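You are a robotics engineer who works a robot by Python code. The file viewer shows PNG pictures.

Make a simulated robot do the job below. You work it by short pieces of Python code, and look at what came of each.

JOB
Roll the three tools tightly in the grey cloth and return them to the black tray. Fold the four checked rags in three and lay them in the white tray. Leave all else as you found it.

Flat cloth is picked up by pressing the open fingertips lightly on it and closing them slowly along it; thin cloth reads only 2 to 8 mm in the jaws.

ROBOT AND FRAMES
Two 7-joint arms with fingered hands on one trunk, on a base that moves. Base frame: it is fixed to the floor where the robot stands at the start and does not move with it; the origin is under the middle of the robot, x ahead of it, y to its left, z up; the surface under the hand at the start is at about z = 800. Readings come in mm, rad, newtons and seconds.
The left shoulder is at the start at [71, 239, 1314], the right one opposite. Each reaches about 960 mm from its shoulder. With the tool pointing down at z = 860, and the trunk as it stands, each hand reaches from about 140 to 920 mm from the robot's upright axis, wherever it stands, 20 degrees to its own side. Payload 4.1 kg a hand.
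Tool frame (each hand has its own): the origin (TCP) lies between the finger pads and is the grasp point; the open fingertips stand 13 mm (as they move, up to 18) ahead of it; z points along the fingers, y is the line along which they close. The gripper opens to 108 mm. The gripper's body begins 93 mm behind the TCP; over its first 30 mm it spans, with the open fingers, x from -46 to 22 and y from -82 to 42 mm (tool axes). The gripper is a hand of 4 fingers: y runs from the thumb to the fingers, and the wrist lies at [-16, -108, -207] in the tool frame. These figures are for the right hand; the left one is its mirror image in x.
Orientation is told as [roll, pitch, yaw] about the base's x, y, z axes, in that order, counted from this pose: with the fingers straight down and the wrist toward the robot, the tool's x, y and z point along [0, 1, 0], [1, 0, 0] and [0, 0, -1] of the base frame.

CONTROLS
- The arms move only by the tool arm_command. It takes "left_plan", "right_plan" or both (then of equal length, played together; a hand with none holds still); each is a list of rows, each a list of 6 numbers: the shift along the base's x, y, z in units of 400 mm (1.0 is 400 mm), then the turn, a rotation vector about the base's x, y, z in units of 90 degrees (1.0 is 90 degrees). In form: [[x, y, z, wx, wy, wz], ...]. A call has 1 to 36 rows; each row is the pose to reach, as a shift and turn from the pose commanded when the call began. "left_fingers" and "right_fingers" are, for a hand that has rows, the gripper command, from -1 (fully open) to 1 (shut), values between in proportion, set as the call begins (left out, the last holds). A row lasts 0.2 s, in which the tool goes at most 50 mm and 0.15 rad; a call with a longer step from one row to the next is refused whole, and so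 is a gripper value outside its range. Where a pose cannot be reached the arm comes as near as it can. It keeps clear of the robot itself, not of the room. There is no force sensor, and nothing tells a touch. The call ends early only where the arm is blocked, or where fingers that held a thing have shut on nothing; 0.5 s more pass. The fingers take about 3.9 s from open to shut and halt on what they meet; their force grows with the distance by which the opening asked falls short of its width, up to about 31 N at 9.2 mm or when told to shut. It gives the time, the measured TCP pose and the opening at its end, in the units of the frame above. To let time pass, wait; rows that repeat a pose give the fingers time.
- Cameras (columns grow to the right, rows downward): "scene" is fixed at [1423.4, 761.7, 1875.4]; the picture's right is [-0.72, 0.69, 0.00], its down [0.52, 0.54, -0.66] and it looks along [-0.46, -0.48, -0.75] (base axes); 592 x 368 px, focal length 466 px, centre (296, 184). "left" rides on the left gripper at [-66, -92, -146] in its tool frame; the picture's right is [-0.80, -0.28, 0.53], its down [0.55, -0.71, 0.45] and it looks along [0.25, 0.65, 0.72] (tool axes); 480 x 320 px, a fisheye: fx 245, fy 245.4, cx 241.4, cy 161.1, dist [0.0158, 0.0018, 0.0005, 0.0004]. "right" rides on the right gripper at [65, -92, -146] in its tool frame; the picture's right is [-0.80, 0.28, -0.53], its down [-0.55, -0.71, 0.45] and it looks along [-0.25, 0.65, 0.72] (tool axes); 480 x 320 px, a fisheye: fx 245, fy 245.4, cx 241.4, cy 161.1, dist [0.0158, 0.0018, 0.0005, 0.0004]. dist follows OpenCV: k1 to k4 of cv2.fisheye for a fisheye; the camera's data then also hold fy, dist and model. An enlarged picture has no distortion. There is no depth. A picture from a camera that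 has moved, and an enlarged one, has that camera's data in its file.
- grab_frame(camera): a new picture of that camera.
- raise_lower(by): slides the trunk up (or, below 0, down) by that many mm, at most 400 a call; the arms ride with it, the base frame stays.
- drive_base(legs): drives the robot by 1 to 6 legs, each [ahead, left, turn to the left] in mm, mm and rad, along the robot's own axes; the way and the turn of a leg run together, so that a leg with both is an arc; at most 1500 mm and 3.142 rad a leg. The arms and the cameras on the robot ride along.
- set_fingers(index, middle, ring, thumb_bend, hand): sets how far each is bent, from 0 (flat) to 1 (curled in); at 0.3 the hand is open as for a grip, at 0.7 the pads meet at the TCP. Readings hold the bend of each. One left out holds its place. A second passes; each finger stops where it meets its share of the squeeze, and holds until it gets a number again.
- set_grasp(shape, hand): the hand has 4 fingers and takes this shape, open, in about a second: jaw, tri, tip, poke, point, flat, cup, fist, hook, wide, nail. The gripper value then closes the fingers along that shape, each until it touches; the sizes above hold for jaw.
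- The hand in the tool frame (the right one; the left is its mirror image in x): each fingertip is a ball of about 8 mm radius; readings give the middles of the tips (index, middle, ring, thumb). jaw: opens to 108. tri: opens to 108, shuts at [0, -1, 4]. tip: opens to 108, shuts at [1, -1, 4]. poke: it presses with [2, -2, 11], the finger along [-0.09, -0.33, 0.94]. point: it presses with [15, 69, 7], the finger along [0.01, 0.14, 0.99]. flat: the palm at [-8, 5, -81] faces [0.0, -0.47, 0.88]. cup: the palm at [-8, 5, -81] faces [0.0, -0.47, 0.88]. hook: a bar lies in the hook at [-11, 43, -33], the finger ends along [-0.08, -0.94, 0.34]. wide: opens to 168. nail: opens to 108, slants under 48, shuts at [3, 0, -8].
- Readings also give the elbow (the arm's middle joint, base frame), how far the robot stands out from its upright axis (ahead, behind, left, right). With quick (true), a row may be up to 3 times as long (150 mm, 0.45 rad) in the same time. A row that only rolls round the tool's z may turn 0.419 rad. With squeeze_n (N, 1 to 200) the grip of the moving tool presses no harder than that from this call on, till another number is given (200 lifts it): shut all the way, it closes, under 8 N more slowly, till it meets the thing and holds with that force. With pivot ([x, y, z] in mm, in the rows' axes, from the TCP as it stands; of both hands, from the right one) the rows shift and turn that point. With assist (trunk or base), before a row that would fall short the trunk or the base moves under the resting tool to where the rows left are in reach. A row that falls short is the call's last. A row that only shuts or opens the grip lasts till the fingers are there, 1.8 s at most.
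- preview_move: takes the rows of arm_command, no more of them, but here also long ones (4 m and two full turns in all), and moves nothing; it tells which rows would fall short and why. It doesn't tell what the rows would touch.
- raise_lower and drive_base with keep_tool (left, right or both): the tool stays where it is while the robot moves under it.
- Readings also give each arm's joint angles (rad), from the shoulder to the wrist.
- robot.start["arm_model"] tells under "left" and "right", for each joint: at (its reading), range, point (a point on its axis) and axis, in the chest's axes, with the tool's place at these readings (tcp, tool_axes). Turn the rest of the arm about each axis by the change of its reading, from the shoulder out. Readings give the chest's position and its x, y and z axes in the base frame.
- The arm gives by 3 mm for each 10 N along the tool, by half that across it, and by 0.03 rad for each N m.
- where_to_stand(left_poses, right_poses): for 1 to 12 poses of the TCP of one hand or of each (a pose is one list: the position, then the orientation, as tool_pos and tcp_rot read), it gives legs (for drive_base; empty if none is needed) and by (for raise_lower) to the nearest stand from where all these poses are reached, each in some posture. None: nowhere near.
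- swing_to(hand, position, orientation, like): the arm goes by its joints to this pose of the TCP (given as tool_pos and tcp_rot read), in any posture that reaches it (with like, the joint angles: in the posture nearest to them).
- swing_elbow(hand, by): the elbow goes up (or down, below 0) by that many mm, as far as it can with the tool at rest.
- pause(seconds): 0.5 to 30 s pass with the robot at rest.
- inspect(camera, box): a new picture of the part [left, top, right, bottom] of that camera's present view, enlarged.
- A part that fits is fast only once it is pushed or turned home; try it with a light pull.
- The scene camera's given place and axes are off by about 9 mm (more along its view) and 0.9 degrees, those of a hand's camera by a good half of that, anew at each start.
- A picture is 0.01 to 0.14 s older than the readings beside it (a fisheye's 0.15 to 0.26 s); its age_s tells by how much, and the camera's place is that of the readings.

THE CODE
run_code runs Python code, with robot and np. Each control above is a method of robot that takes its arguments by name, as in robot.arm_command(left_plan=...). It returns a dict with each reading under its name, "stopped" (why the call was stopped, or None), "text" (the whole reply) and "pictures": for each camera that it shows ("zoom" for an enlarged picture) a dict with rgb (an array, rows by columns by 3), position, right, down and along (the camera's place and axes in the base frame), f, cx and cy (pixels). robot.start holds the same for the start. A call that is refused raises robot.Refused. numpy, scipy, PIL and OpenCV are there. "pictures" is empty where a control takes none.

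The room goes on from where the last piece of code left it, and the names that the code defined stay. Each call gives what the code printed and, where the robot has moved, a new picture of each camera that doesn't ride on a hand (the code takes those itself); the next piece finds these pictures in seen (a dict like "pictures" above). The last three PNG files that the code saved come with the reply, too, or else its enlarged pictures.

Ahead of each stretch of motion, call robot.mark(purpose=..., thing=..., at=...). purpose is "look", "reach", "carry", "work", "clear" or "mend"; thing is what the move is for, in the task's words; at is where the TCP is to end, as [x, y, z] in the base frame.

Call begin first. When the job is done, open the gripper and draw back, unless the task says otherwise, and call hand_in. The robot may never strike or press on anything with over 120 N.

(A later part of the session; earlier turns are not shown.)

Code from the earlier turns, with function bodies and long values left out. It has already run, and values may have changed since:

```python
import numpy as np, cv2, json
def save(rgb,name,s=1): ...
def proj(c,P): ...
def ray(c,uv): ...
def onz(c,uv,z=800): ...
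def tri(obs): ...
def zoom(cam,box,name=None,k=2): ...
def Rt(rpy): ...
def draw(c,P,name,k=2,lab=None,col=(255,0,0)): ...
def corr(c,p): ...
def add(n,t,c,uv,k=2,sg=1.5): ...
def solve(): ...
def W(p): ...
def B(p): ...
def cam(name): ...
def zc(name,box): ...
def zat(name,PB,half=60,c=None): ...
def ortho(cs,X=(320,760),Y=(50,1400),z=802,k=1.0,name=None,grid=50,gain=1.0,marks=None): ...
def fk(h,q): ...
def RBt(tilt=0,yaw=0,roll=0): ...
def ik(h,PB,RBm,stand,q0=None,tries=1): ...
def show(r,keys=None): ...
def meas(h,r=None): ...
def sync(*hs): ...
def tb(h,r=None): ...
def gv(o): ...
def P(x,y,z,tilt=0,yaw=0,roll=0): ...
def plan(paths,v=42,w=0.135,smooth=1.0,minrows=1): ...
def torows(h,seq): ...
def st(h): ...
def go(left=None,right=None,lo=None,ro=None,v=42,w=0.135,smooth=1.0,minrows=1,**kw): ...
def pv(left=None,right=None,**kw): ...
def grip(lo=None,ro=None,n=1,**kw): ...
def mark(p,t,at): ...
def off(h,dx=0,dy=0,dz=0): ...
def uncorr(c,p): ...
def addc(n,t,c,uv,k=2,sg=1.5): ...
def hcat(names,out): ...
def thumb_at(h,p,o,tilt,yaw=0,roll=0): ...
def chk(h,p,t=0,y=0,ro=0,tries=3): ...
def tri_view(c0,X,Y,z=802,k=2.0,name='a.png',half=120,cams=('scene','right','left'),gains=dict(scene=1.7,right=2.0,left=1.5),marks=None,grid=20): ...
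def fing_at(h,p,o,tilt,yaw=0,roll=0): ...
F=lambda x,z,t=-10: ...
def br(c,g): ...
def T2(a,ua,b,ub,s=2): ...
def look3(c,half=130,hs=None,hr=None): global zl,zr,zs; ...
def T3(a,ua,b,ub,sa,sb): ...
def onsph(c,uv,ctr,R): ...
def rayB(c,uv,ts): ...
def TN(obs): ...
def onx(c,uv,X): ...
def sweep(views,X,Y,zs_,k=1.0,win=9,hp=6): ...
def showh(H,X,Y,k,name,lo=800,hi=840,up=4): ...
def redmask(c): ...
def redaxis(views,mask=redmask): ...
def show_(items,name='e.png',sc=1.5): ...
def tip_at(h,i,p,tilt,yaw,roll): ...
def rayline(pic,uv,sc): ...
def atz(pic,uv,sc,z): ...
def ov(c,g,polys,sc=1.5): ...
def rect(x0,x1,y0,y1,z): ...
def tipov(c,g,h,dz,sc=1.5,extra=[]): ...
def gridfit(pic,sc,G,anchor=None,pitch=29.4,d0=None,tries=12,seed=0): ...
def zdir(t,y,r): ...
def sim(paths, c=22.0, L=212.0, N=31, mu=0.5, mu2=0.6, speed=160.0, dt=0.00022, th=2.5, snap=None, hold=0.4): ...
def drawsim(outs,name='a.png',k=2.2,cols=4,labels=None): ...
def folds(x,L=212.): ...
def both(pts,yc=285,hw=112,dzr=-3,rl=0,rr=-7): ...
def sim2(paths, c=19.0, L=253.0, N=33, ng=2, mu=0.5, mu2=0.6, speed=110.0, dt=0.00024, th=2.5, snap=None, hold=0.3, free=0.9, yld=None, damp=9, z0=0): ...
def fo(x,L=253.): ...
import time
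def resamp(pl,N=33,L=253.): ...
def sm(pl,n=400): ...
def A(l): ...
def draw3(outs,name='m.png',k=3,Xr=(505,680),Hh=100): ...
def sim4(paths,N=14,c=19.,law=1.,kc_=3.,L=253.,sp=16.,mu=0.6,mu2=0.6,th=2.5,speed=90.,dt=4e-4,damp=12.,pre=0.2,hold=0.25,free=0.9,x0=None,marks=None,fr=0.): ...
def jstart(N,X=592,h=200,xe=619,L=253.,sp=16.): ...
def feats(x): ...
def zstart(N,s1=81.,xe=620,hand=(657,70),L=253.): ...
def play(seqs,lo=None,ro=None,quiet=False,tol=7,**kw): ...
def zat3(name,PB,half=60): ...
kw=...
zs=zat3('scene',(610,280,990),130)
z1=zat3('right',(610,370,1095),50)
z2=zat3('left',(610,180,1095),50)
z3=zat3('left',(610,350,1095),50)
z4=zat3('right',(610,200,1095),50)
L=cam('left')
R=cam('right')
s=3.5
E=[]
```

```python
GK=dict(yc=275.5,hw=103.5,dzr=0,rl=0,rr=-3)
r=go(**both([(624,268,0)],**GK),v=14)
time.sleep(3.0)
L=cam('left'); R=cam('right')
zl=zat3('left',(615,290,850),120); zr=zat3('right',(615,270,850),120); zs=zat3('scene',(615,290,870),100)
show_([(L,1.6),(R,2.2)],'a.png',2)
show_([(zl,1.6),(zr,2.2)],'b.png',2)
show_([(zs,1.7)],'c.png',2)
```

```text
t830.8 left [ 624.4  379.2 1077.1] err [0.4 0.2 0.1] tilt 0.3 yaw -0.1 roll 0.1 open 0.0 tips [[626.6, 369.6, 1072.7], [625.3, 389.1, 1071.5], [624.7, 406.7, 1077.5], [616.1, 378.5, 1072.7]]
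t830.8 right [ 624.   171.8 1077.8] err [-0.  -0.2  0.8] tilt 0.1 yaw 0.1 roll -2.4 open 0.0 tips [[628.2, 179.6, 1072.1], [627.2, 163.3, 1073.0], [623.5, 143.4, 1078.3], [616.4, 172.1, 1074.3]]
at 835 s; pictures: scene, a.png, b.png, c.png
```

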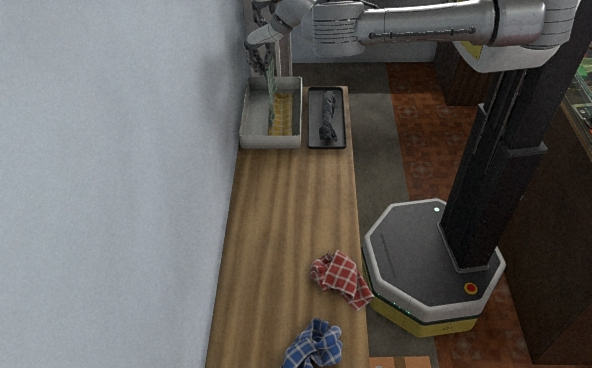

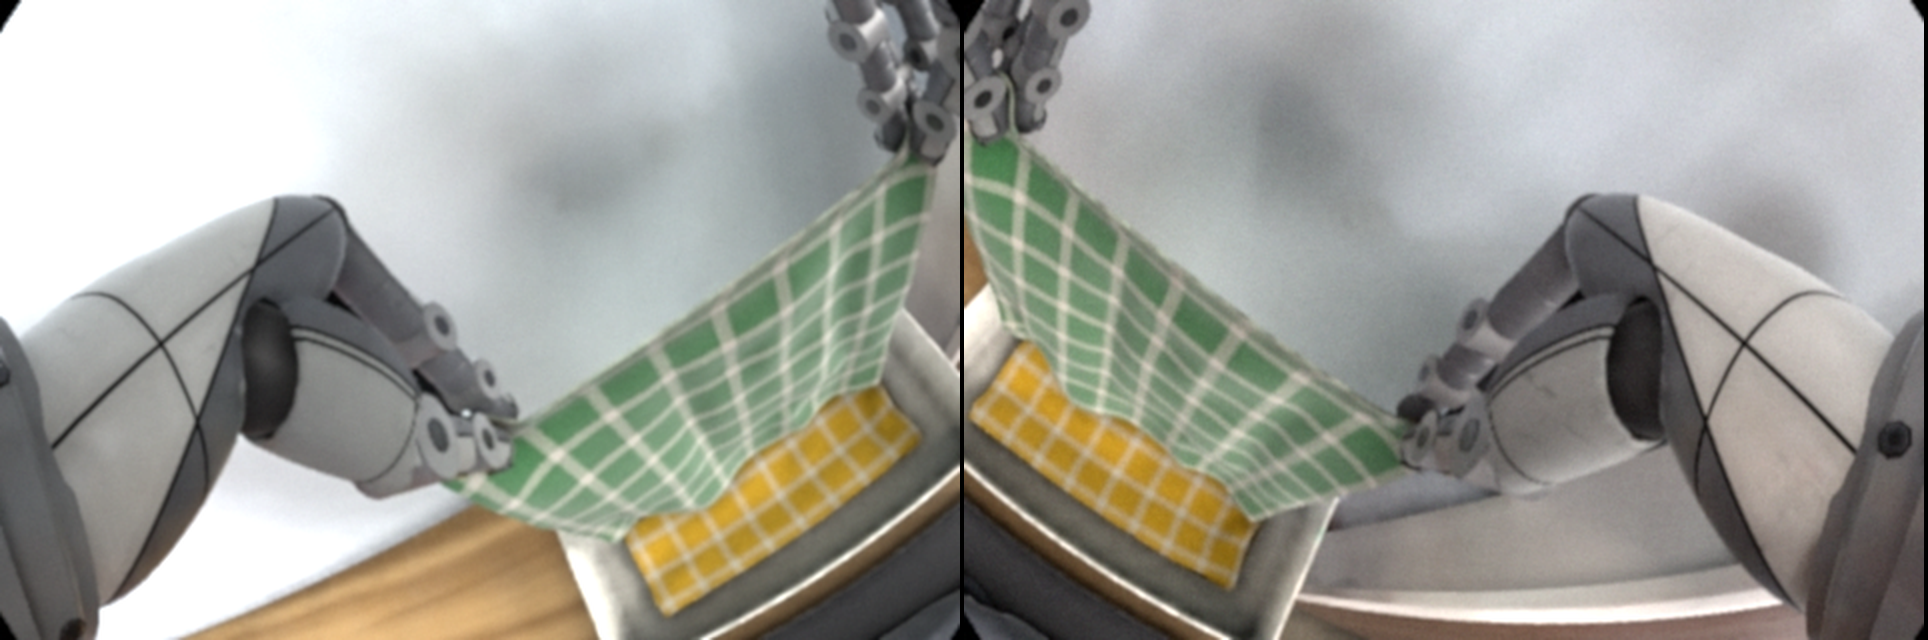

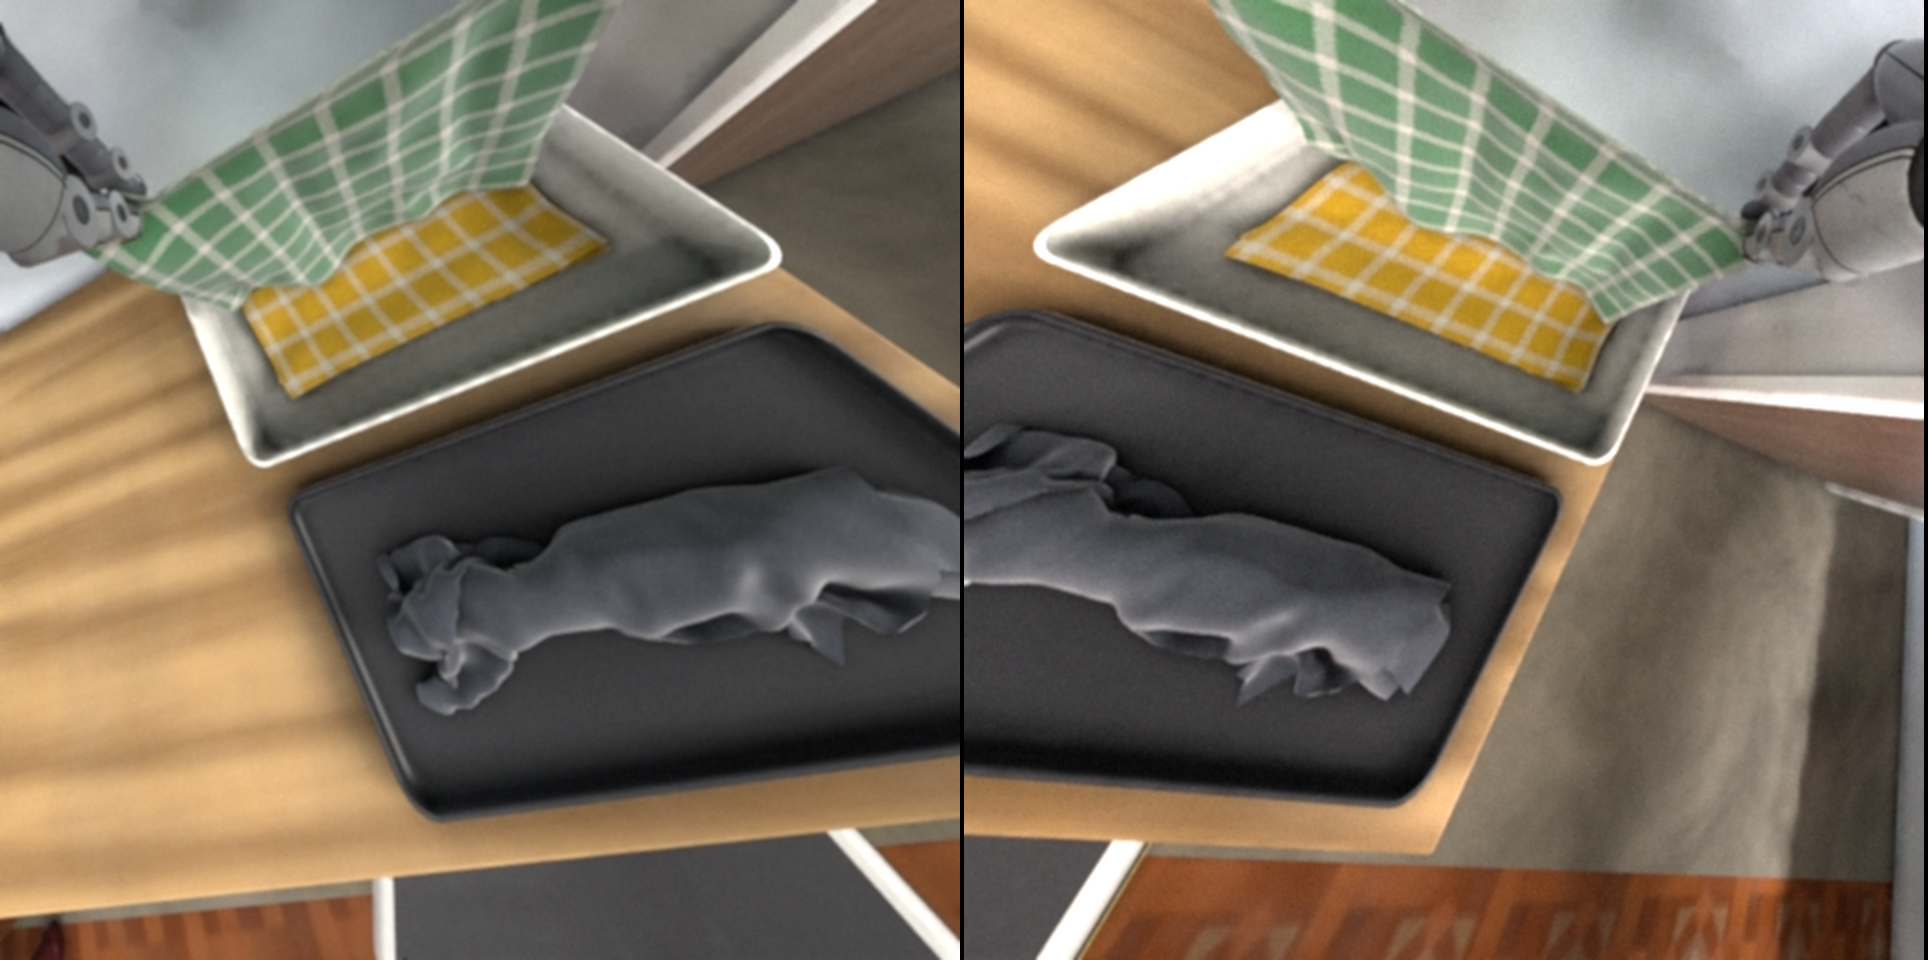

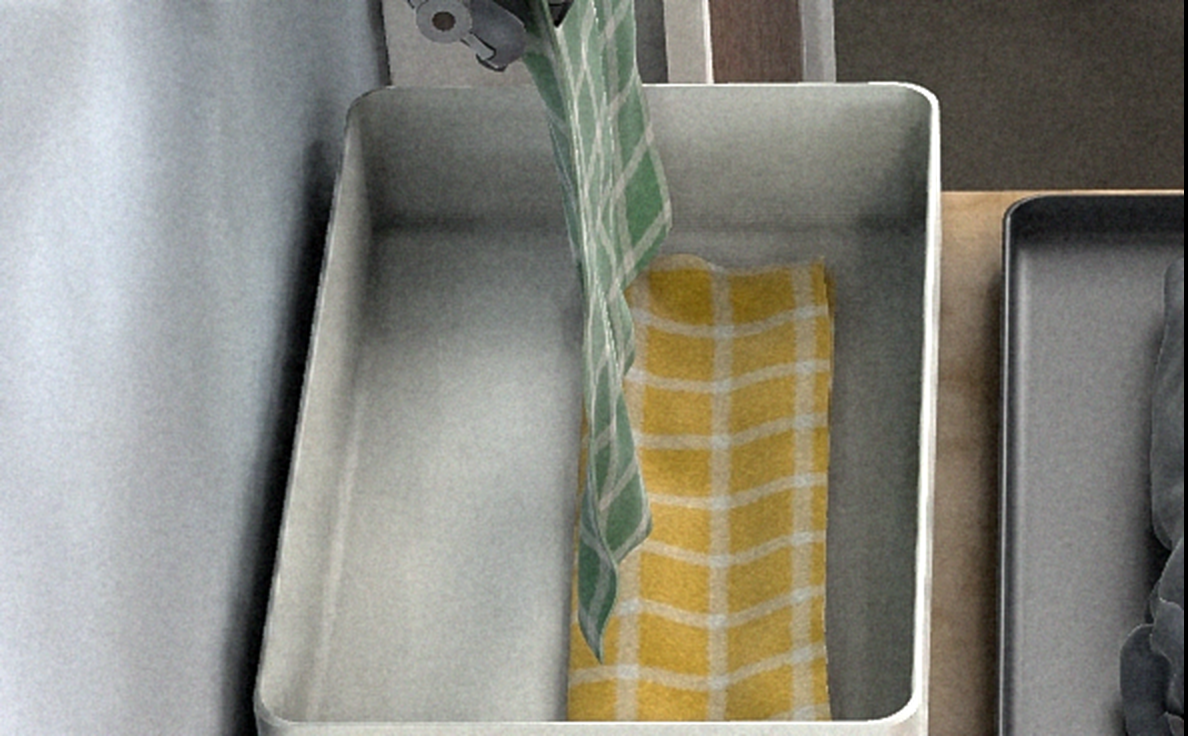

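```python
print('BL',TN([(zl,(233,312),2),(zr,(341,142),2),(zs,(601,661),2)]))
print('BR',TN([(zl,(528,185),2),(zr,(643,320),2),(zs,(671,227),2)]))
print('mid wave',T3(zl,(322,282),zs,(650,530),2,2),T3(zl,(415,218),zs,(634,360),2,2))
# yellow surface from scene + left: crossings
for a,b in [((627,672),(282,300)),((717,684),(304,338)),((803,656),(325,372)),((718,500),(410,297)),((805,482),(437,322)),((720,332),(543,240)),((806,316),(568,256))]:
    print(T3(zs,a,zl,b,2,2))
```

```text
BL (array([611. , 410.2, 857.9]), array([3.9, 3.5, 1.2]))
BR (array([603.3, 173.1, 837.6]), array([1.8, 1.3, 2.5]))
mid wave (array([603.2, 331.9, 841.5]), 0.2) (array([614.3, 245. , 839.4]), 0.7)
(array([609.2, 371.2, 817.2]), 0.1)
(array([579.4, 371.5, 812.3]), 1.9)
(array([552.5, 368.8, 821.8]), 1.6)
(array([579.4, 282.6, 811.3]), 6.3)
(array([554.7, 278.7, 816.1]), 2.6)
(array([581.5, 181.2, 799.3]), 9.2)
(array([559.3, 180. , 805.6]), 2.0)
at 835 s; pictures: none, as the robot has not moved
```

```python
GK=dict(yc=275.5,hw=103.5,dzr=3,rl=0,rr=-3)
def lay(pts,dx=0,dh=0): return [(x+dx,h+dh,t) for x,h,t in pts]
S1=[(626,224,0),(612,211,0),(592,200,0),(556,162,0)]
mark('work','green checked rag',(558,379,980))
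r=go(**both(lay(S1,2,9),**GK),v=12)
L=cam('left'); R=cam('right'); zs=zat3('scene',(590,290,840),95)
show_([(L,1.6),(R,2.2)],'a.png',2)
show_([(zs,1.7)],'c.png',2)
```

```text
t837.6 left [557.8 378.9 980.4] err [-0.2 -0.1  0.4] tilt 0.3 yaw -0.1 roll 0.1 open 0.0 tips [[560.0, 369.3, 976.0], [558.7, 388.8, 974.8], [558.1, 406.5, 980.8], [549.5, 378.2, 976.0]]
t837.6 right [557.8 172.  983.7] err [-0.2  0.   0.7] tilt 0.1 yaw 0.1 roll -2.3 open 0.0 tips [[562.0, 179.8, 978.0], [561.1, 163.5, 978.8], [557.4, 143.6, 984.1], [550.2, 172.3, 980.2]]
at 838 s; pictures: scene, a.png, c.png
```

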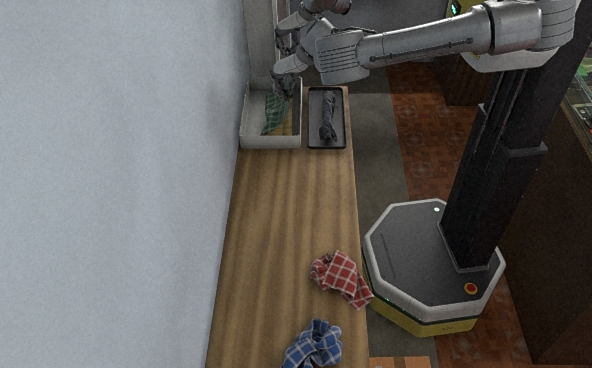

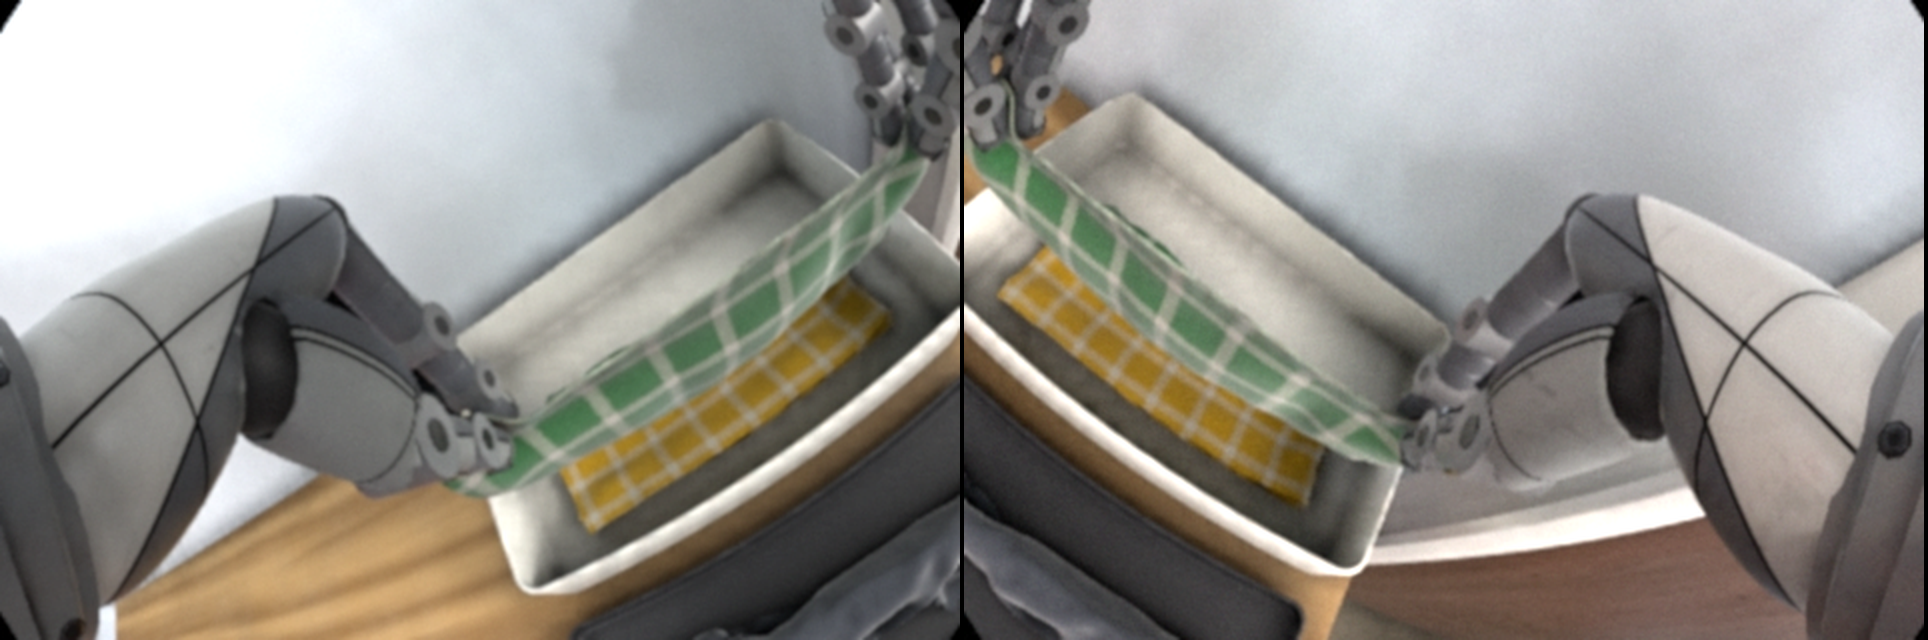

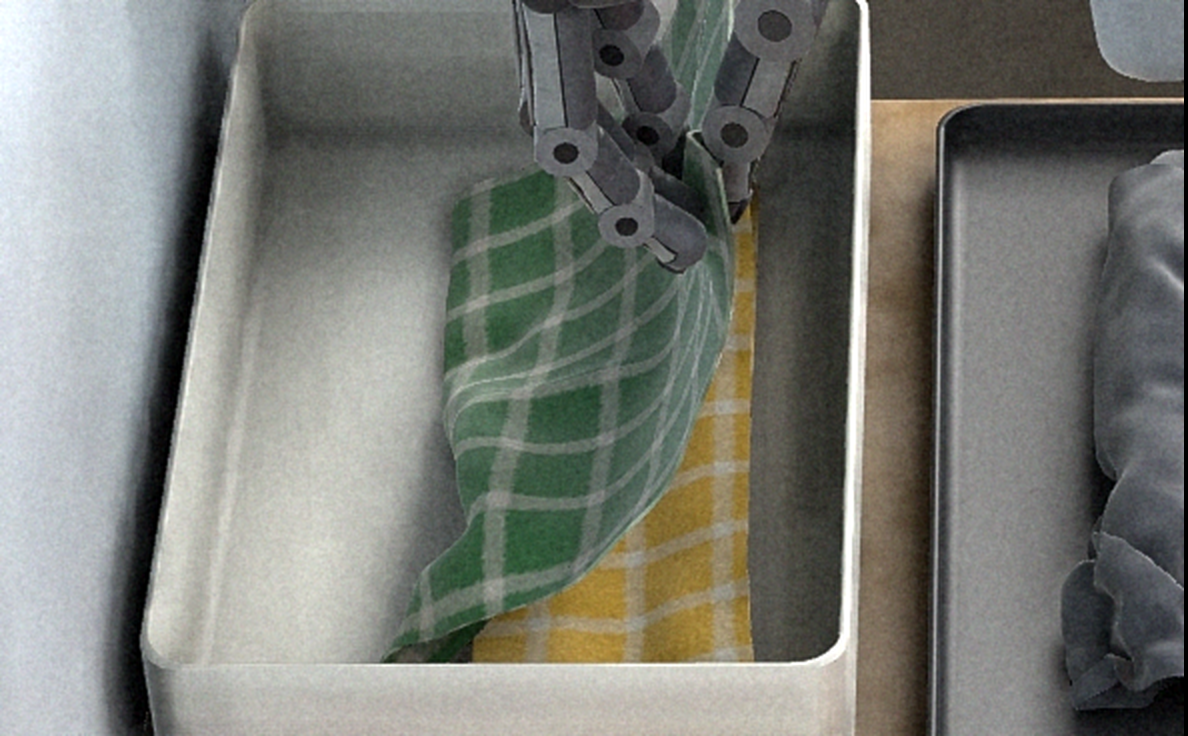

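```python
GK=dict(yc=275.5,hw=103.5,dzr=1,rl=0,rr=-3)
mark('mend','green checked rag',(602,379,1045))
r=go(**both([(590,210,0),(632,252,4),(662,256,7)],**GK),v=13)
time.sleep(0.8)
zs0=zat3('scene',(620,290,850),95)
r=go(**both([(660,240,7),(630,237,4),(602,235,0)],**GK),v=9)
L=cam('left'); R=cam('right'); zs=zat3('scene',(610,290,840),95)
show_([(L,1.6),(R,2.2)],'a.png',2)
show_([(zs0,1.7),(zs,1.7)],'c.png',1.6)
```

```text
t841.0 left [ 662.6  379.2 1065.3] err [0.6 0.2 0.3] tilt 7.2 yaw -0.3 roll 0.2 open 0.0 tips [[665.2, 369.5, 1061.2], [664.2, 389.1, 1059.9], [663.0, 406.7, 1065.7], [654.9, 378.5, 1059.9]]
t841.0 right [ 661.8  171.9 1066.7] err [-0.2 -0.1  0.7] tilt 7.2 yaw 0.2 roll -2.9 open 0.0 tips [[665.4, 179.6, 1061.3], [665.6, 163.4, 1062.4], [661.3, 143.5, 1067.4], [654.7, 172.1, 1062.3]]
t844.6 left [ 602.1  379.2 1044. ] err [0.1 0.2 0. ] tilt 0.2 yaw 0.1 roll 0.0 open 0.0 tips [[604.3, 369.6, 1039.6], [603.0, 389.1, 1038.4], [602.4, 406.8, 1044.3], [593.8, 378.5, 1039.6]]
t844.6 right [ 602.4  171.3 1045.7] err [ 0.4 -0.7  0.7] tilt 0.1 yaw 0.1 roll -2.6 open 0.0 tips [[605.3, 179.1, 1040.0], [605.6, 162.8, 1040.9], [601.9, 142.9, 1046.3], [594.8, 171.6, 1042.2]]
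at 845 s; pictures: scene, a.png, c.png
```

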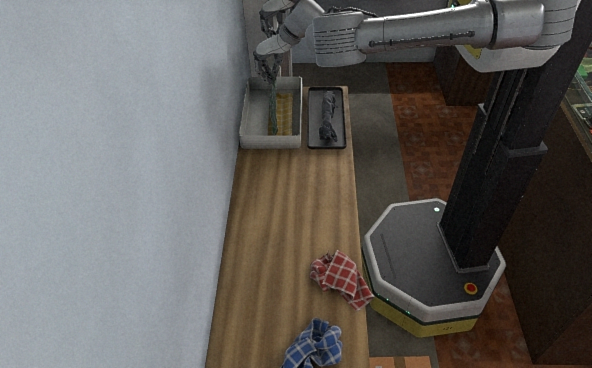

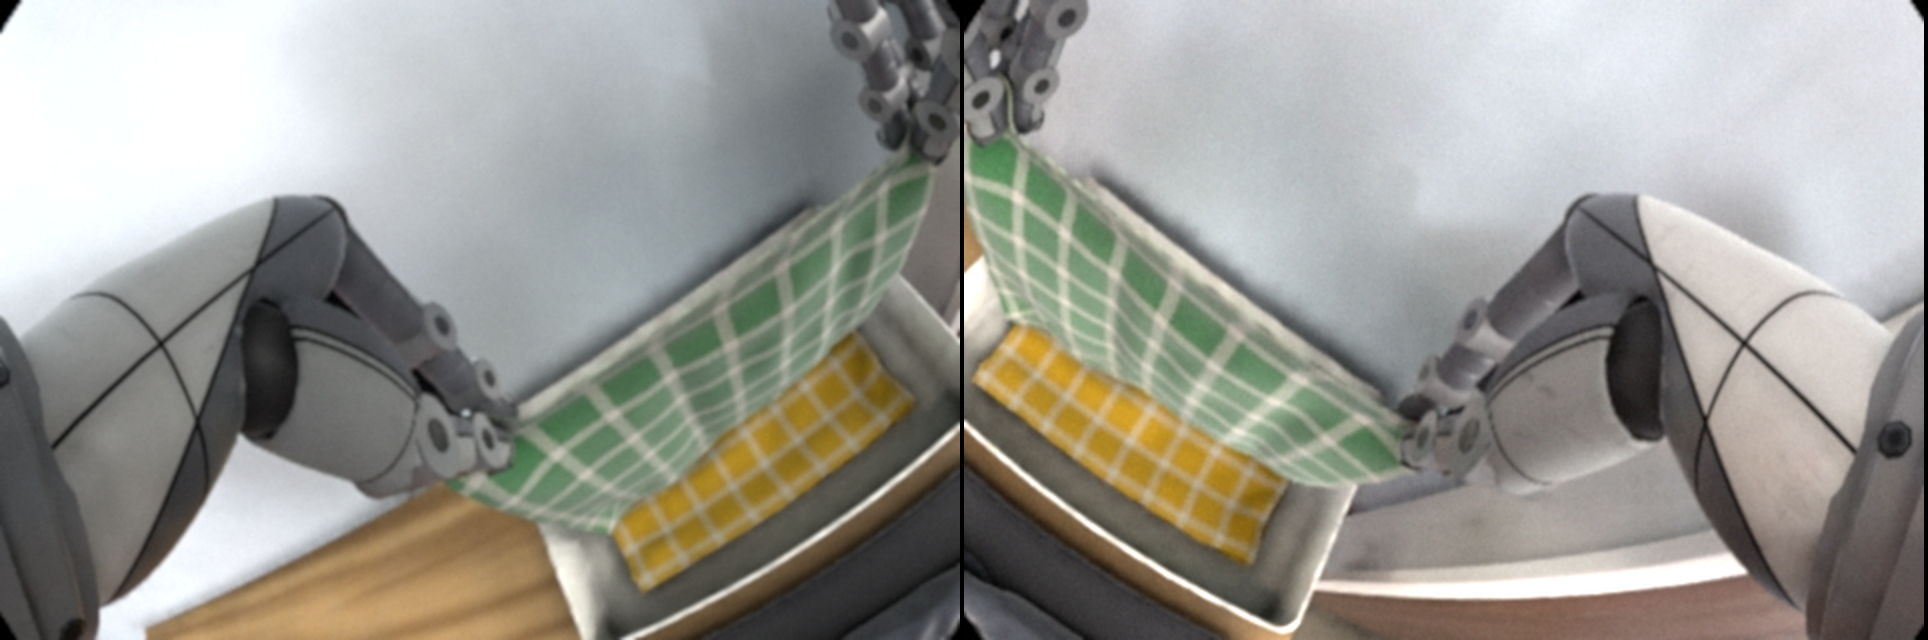

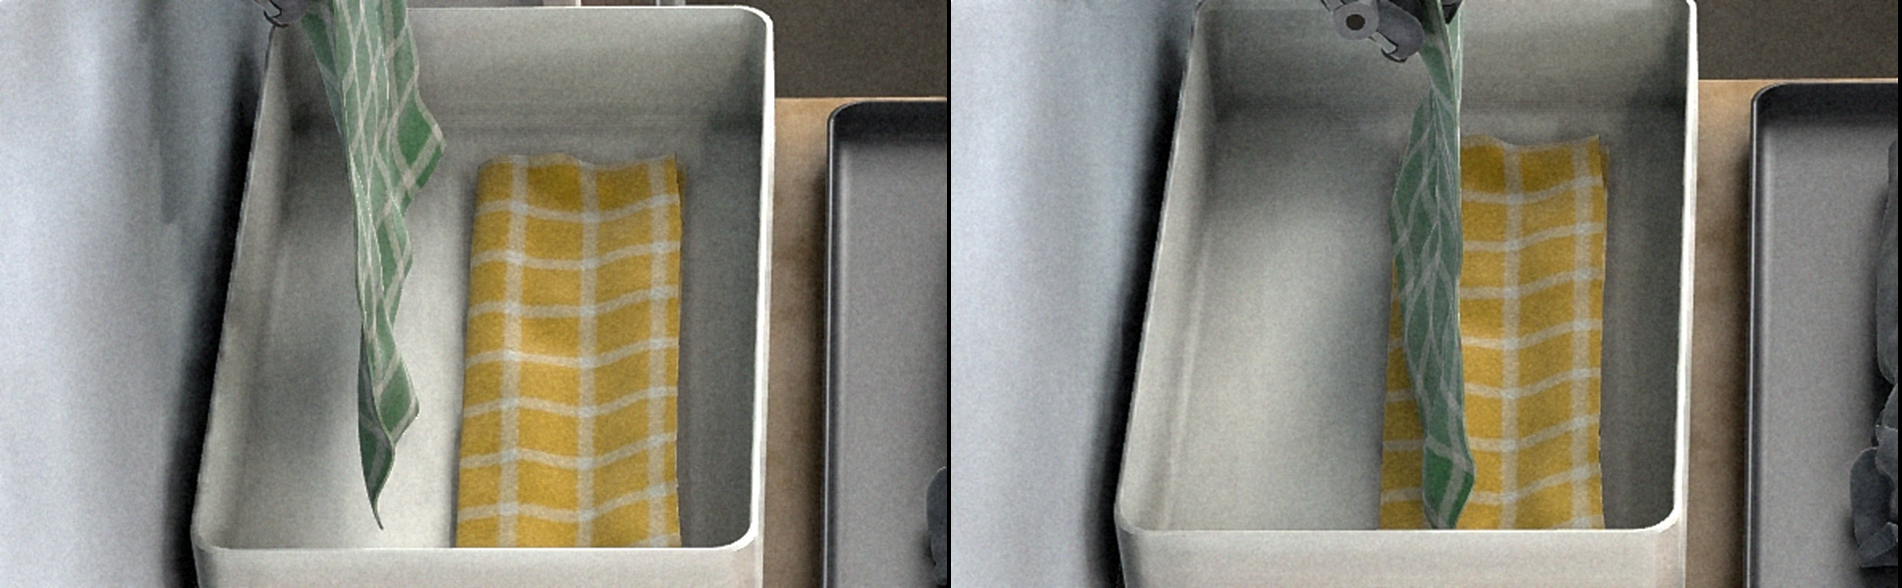

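```python
def atY(pic,uv,sc,Y):
    o,d=rayline(pic,uv,sc); return (o+(Y-o[1])/d[1]*d).round(1)
for Y in (398,404,410): print('L',atY(zs0,(381,528),1.6,Y))
for Y in (160,166,172): print('R',atY(zs0,(445,148),1.6,Y))
za=zat3('right',(602,385,1030),40); zb=zat3('left',(602,170,1030),40)
zl=zat3('left',(605,390,835),45); zr=zat3('right',(605,390,835),45); zs=zat3('scene',(605,390,835),45)
show_([(za,2.2),(zb,1.6)],'a.png',1.5)
show_([(zl,1.6),(zr,2.2),(zs,1.7)],'b.png',1.2)
```

```text
L [652.1 398.  831. ]
L [651.1 404.  836.5]
L [650.1 410.  842. ]
R [648.  160.  818.2]
R [647.2 166.  822.8]
R [646.5 172.  827.4]
at 849 s; pictures: a.png, b.png
```

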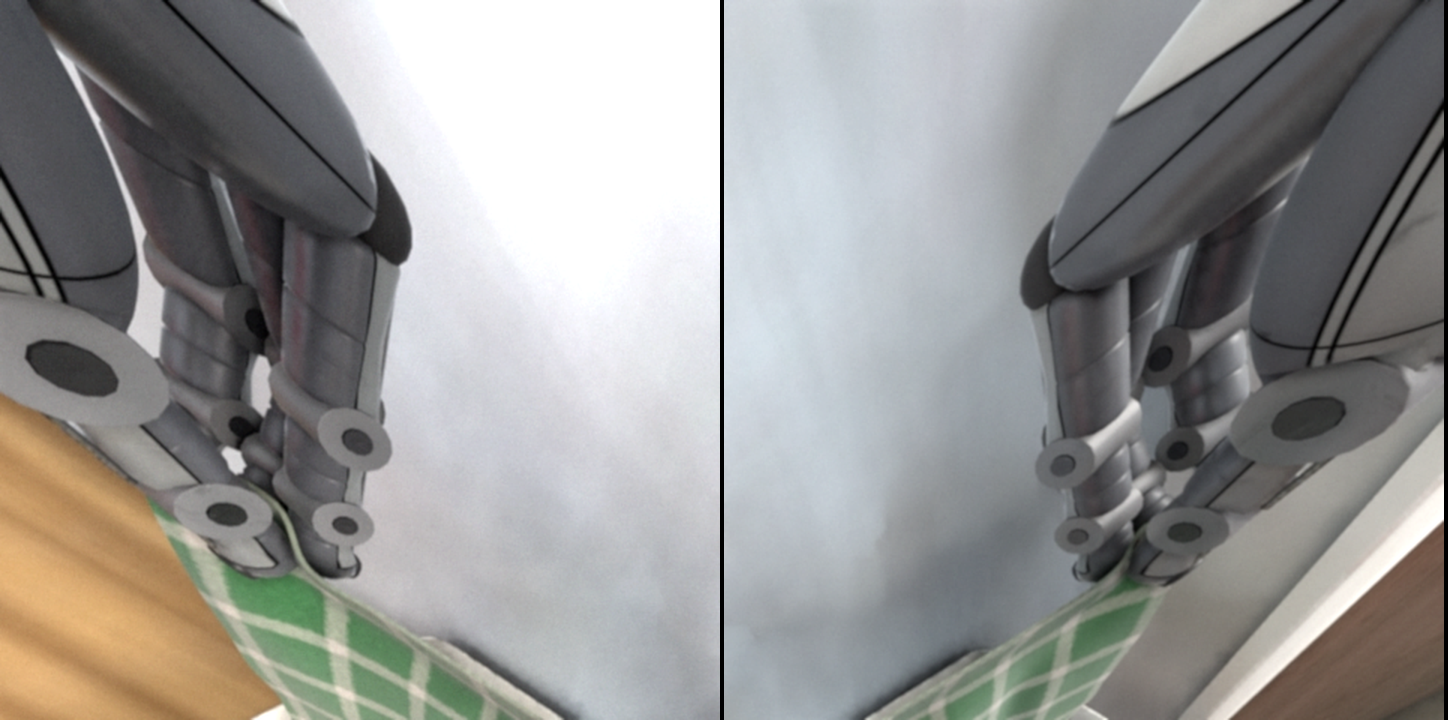

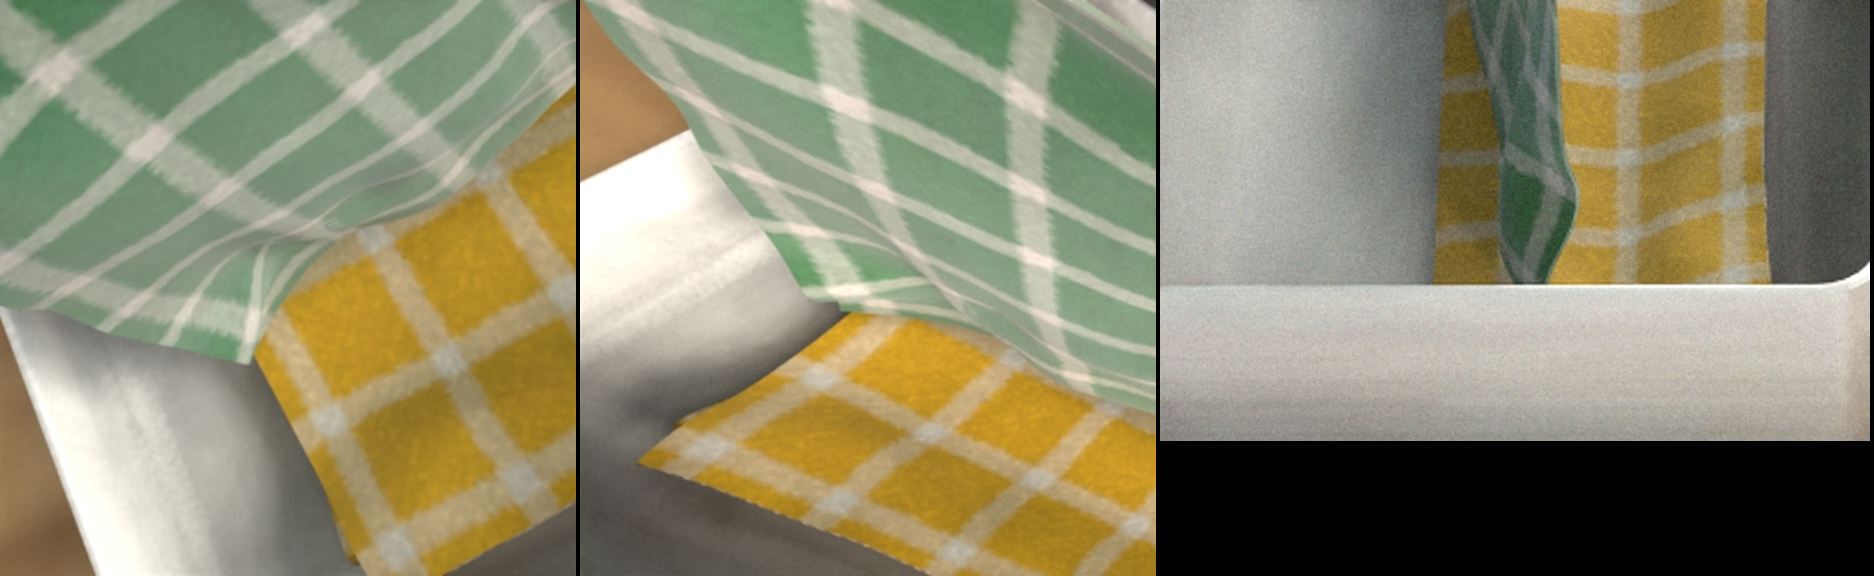

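```python
def both2(pts,yl,yr,dl,dr,dx=0,dh=0,rl=0,rr=-3):
    "pts: (x,h,tilt,cloth direction from vertical); dl, dr: extra hang length of each side over 237"
    def side(y,d,ro): return [P(x+dx+d*np.sin(np.radians(a)),y,809+h+dh+d*np.cos(np.radians(a)),t,0,ro) for x,h,t,a in pts]
    return dict(left=side(yl,dl,rl),right=side(yr,dr,rr))
GK=dict(yl=378.5,yr=172.5,dl=-10,dr=8,dh=11)
r=go(**both2([(625,243,3,0),(652,242,6,0),(654,228,6,0),(630,224,3,0),(603,222,0,0)],**GK),v=10)
L=cam('left'); R=cam('right'); zs=zat3('scene',(610,290,840),95)
show_([(L,1.6),(R,2.2)],'a.png',2)
show_([(zs,1.7)],'c.png',2)
```

```text
t856.3 left [ 603.1  378.5 1032.2] err [0.1 0.  0.2] tilt 0.3 yaw 0.0 roll -0.2 open 0.0 tips [[605.3, 368.9, 1027.8], [604.0, 388.4, 1026.6], [603.4, 406.1, 1032.4], [594.8, 377.8, 1027.8]]
t856.3 right [ 603.5  172.2 1050.7] err [ 0.5 -0.3  0.7] tilt 0.1 yaw 0.2 roll -2.5 open 0.0 tips [[607.4, 180.2, 1045.7], [606.8, 163.7, 1045.9], [603.1, 143.8, 1051.2], [595.9, 172.4, 1047.2]]
at 856 s; pictures: scene, a.png, c.png
```

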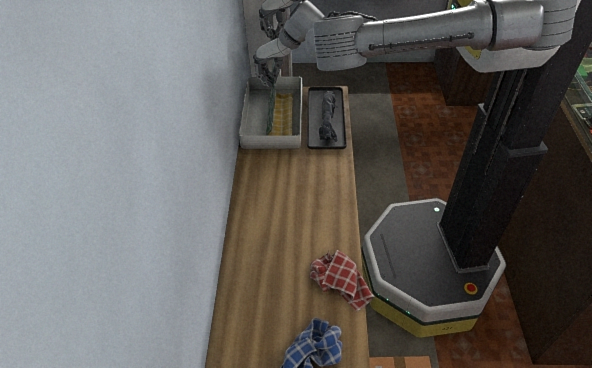

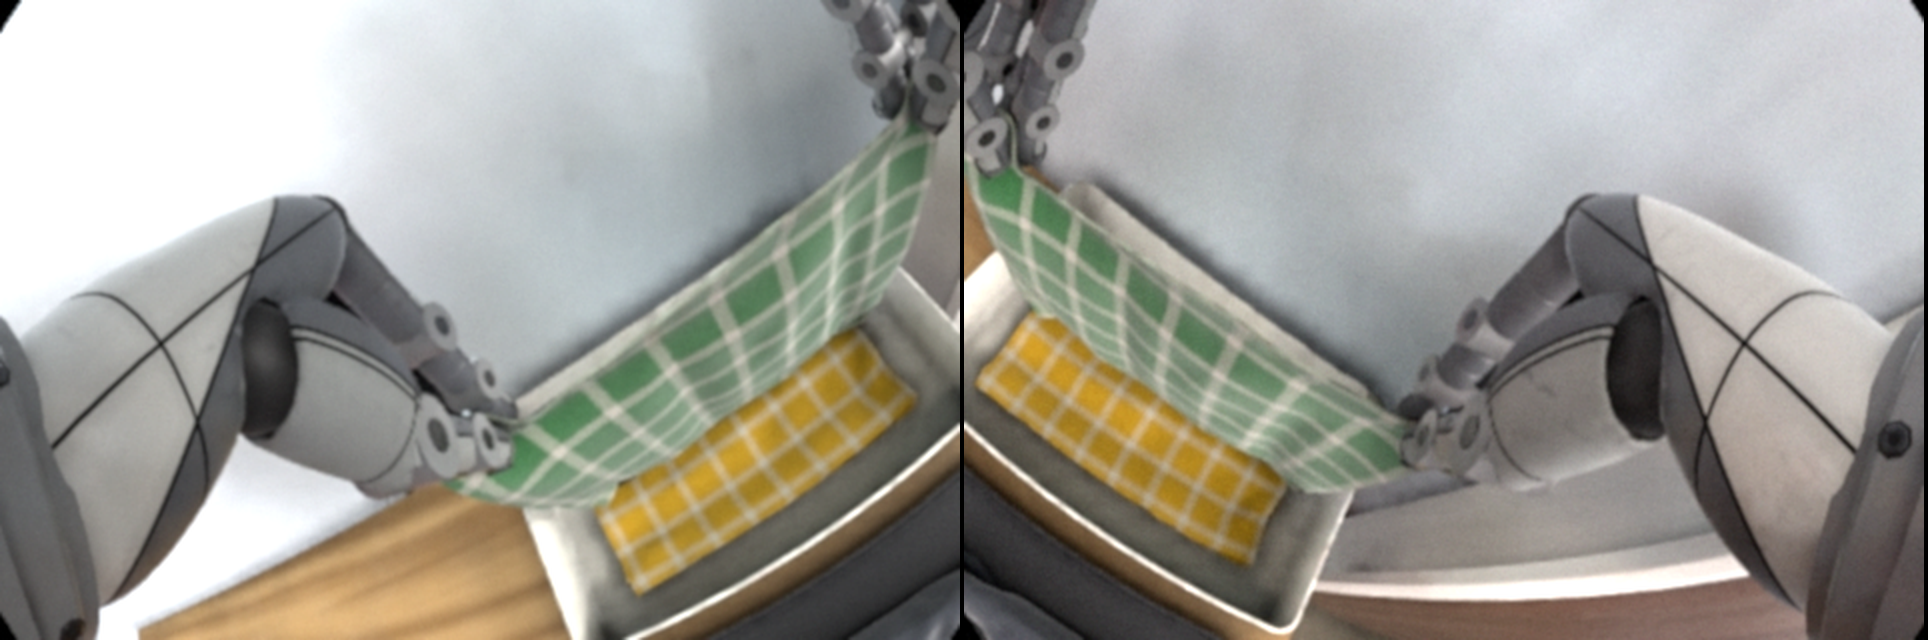

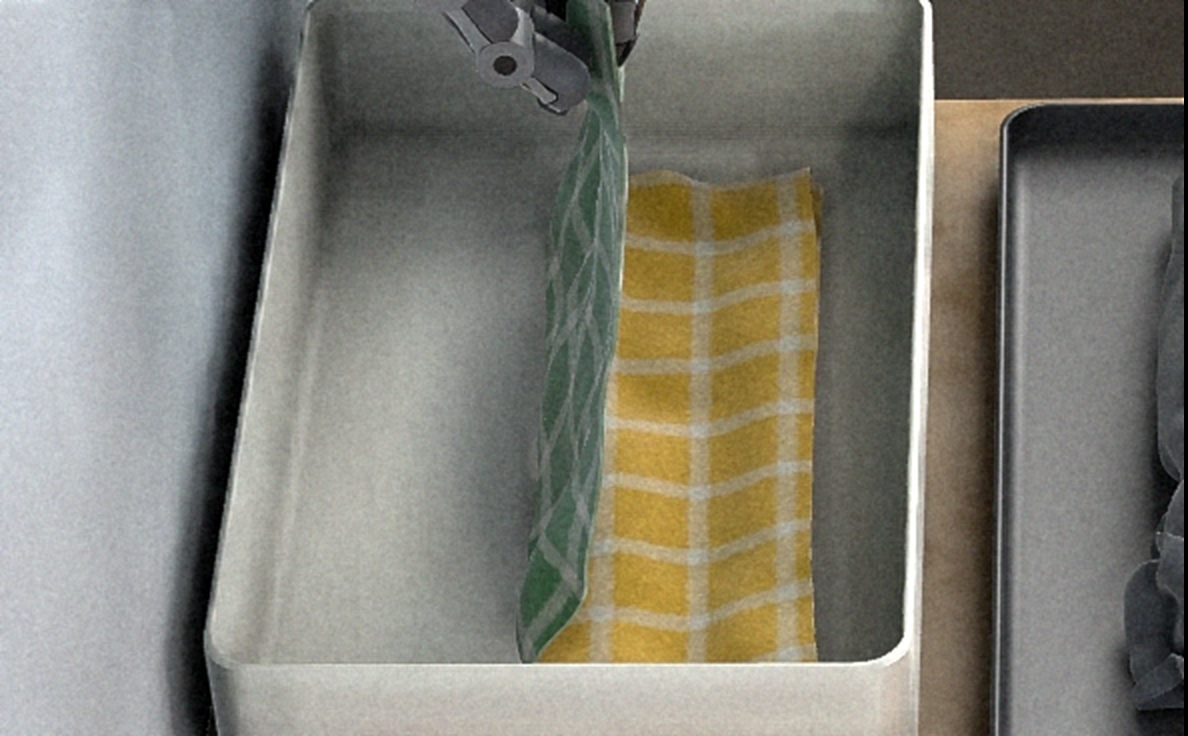

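```python
mark('work','green checked rag',(558,378,972))
r=go(**both2([(593,220,0,0),(577,197,0,0),(558,163,0,0)],**GK),v=10)
L=cam('left'); R=cam('right'); zs=zat3('scene',(590,290,840),95)
show_([(L,1.6),(R,2.2)],'a.png',2)
show_([(zs,1.7)],'c.png',2)
```

```text
t858.6 left [557.7 378.9 972.5] err [-0.3  0.4 -0.5] tilt 0.3 yaw 0.0 roll -0.3 open 0.0 tips [[559.9, 369.3, 968.2], [558.6, 388.8, 966.9], [558.0, 406.5, 972.7], [549.4, 378.2, 968.1]]
t858.6 right [557.8 172.9 991.9] err [-0.2  0.4  0.9] tilt 0.1 yaw 0.2 roll -2.5 open 0.0 tips [[561.7, 180.9, 986.9], [561.1, 164.4, 987.1], [557.4, 144.5, 992.4], [550.2, 173.1, 988.4]]
at 859 s; pictures: scene, a.png, c.png
```

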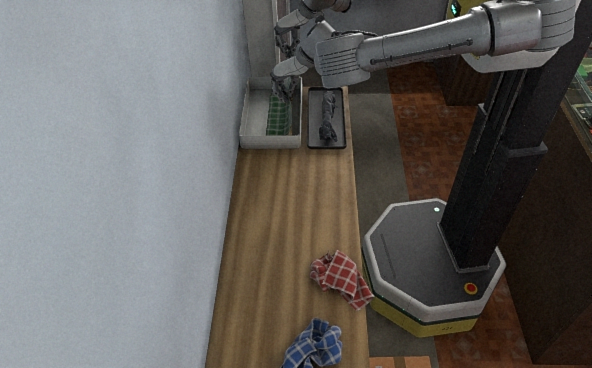

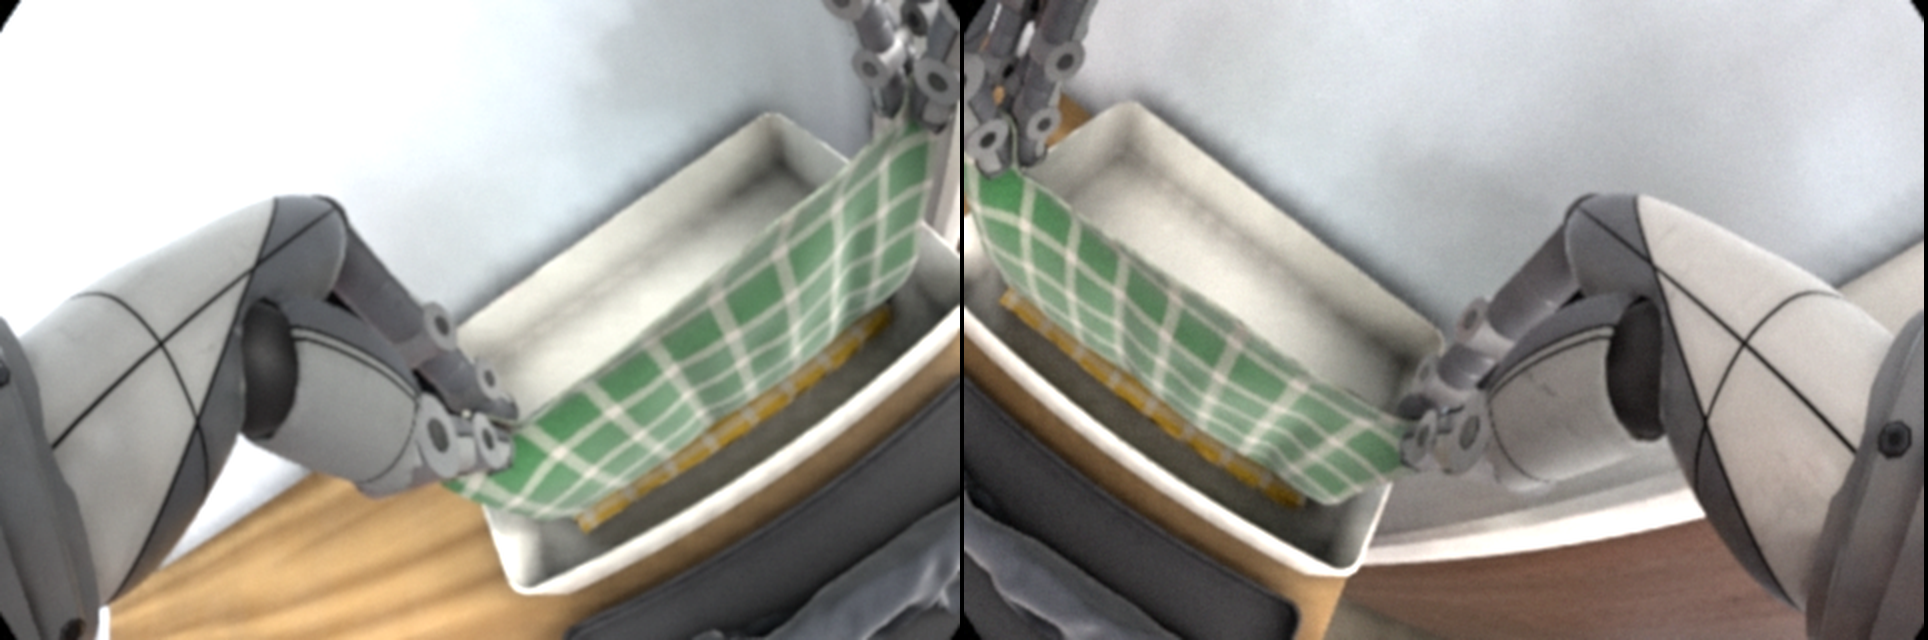

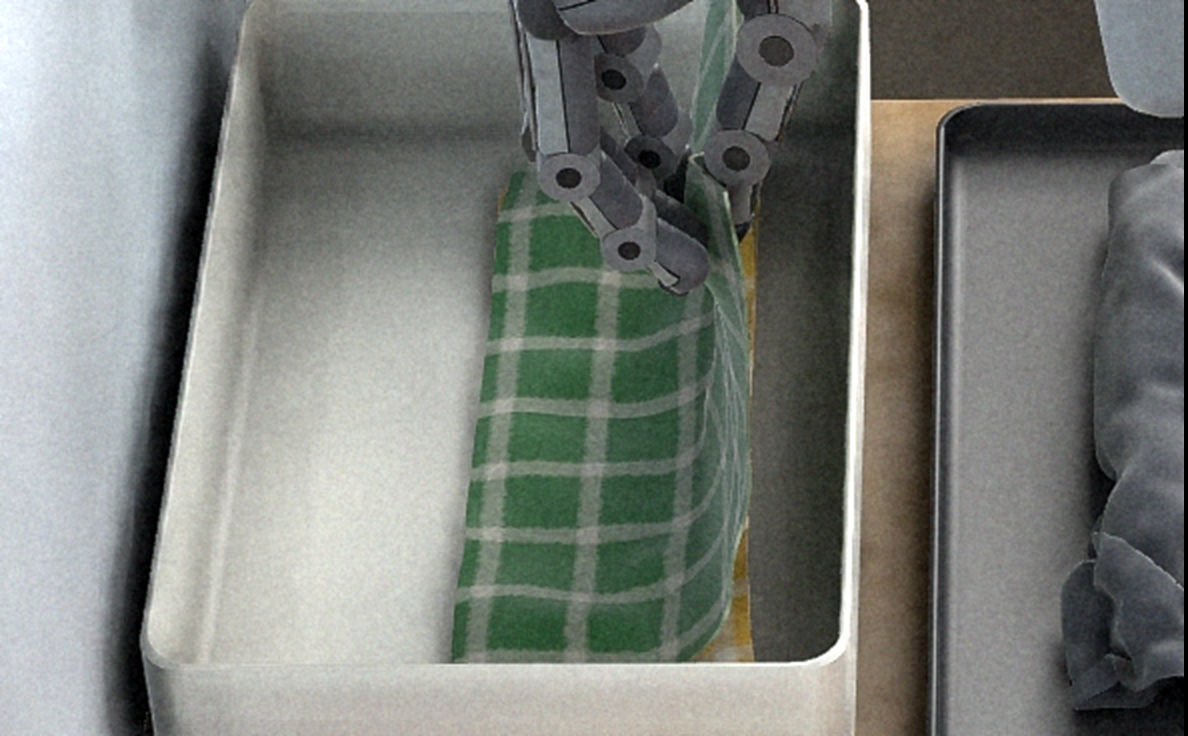

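```python
r=go(**both2([(593,135,3,12),(660,70,10,28),(677,50,14,30)],**GK),v=13)
L=cam('left'); R=cam('right'); zs=zat3('scene',(600,290,840),95)
show_([(L,1.6),(R,2.2)],'a.png',2)
show_([(zs,1.7)],'c.png',2)
```

```text
t863.0 left [672.2 378.4 861.5] err [ 0.2 -0.1  0.2] tilt 14.0 yaw -0.2 roll 0.0 open 0.0 tips [[675.3, 368.8, 857.8], [674.4, 388.3, 856.3], [672.5, 406.0, 861.9], [665.2, 377.8, 855.2]]
t863.0 right [680.7 172.8 877.7] err [-0.3  0.3  0.8] tilt 13.7 yaw 0.3 roll -2.5 open 0.0 tips [[684.9, 181.1, 873.1], [685.0, 164.3, 873.8], [680.2, 144.4, 878.1], [674.1, 173.0, 872.5]]
at 863 s; pictures: scene, a.png, c.png
```

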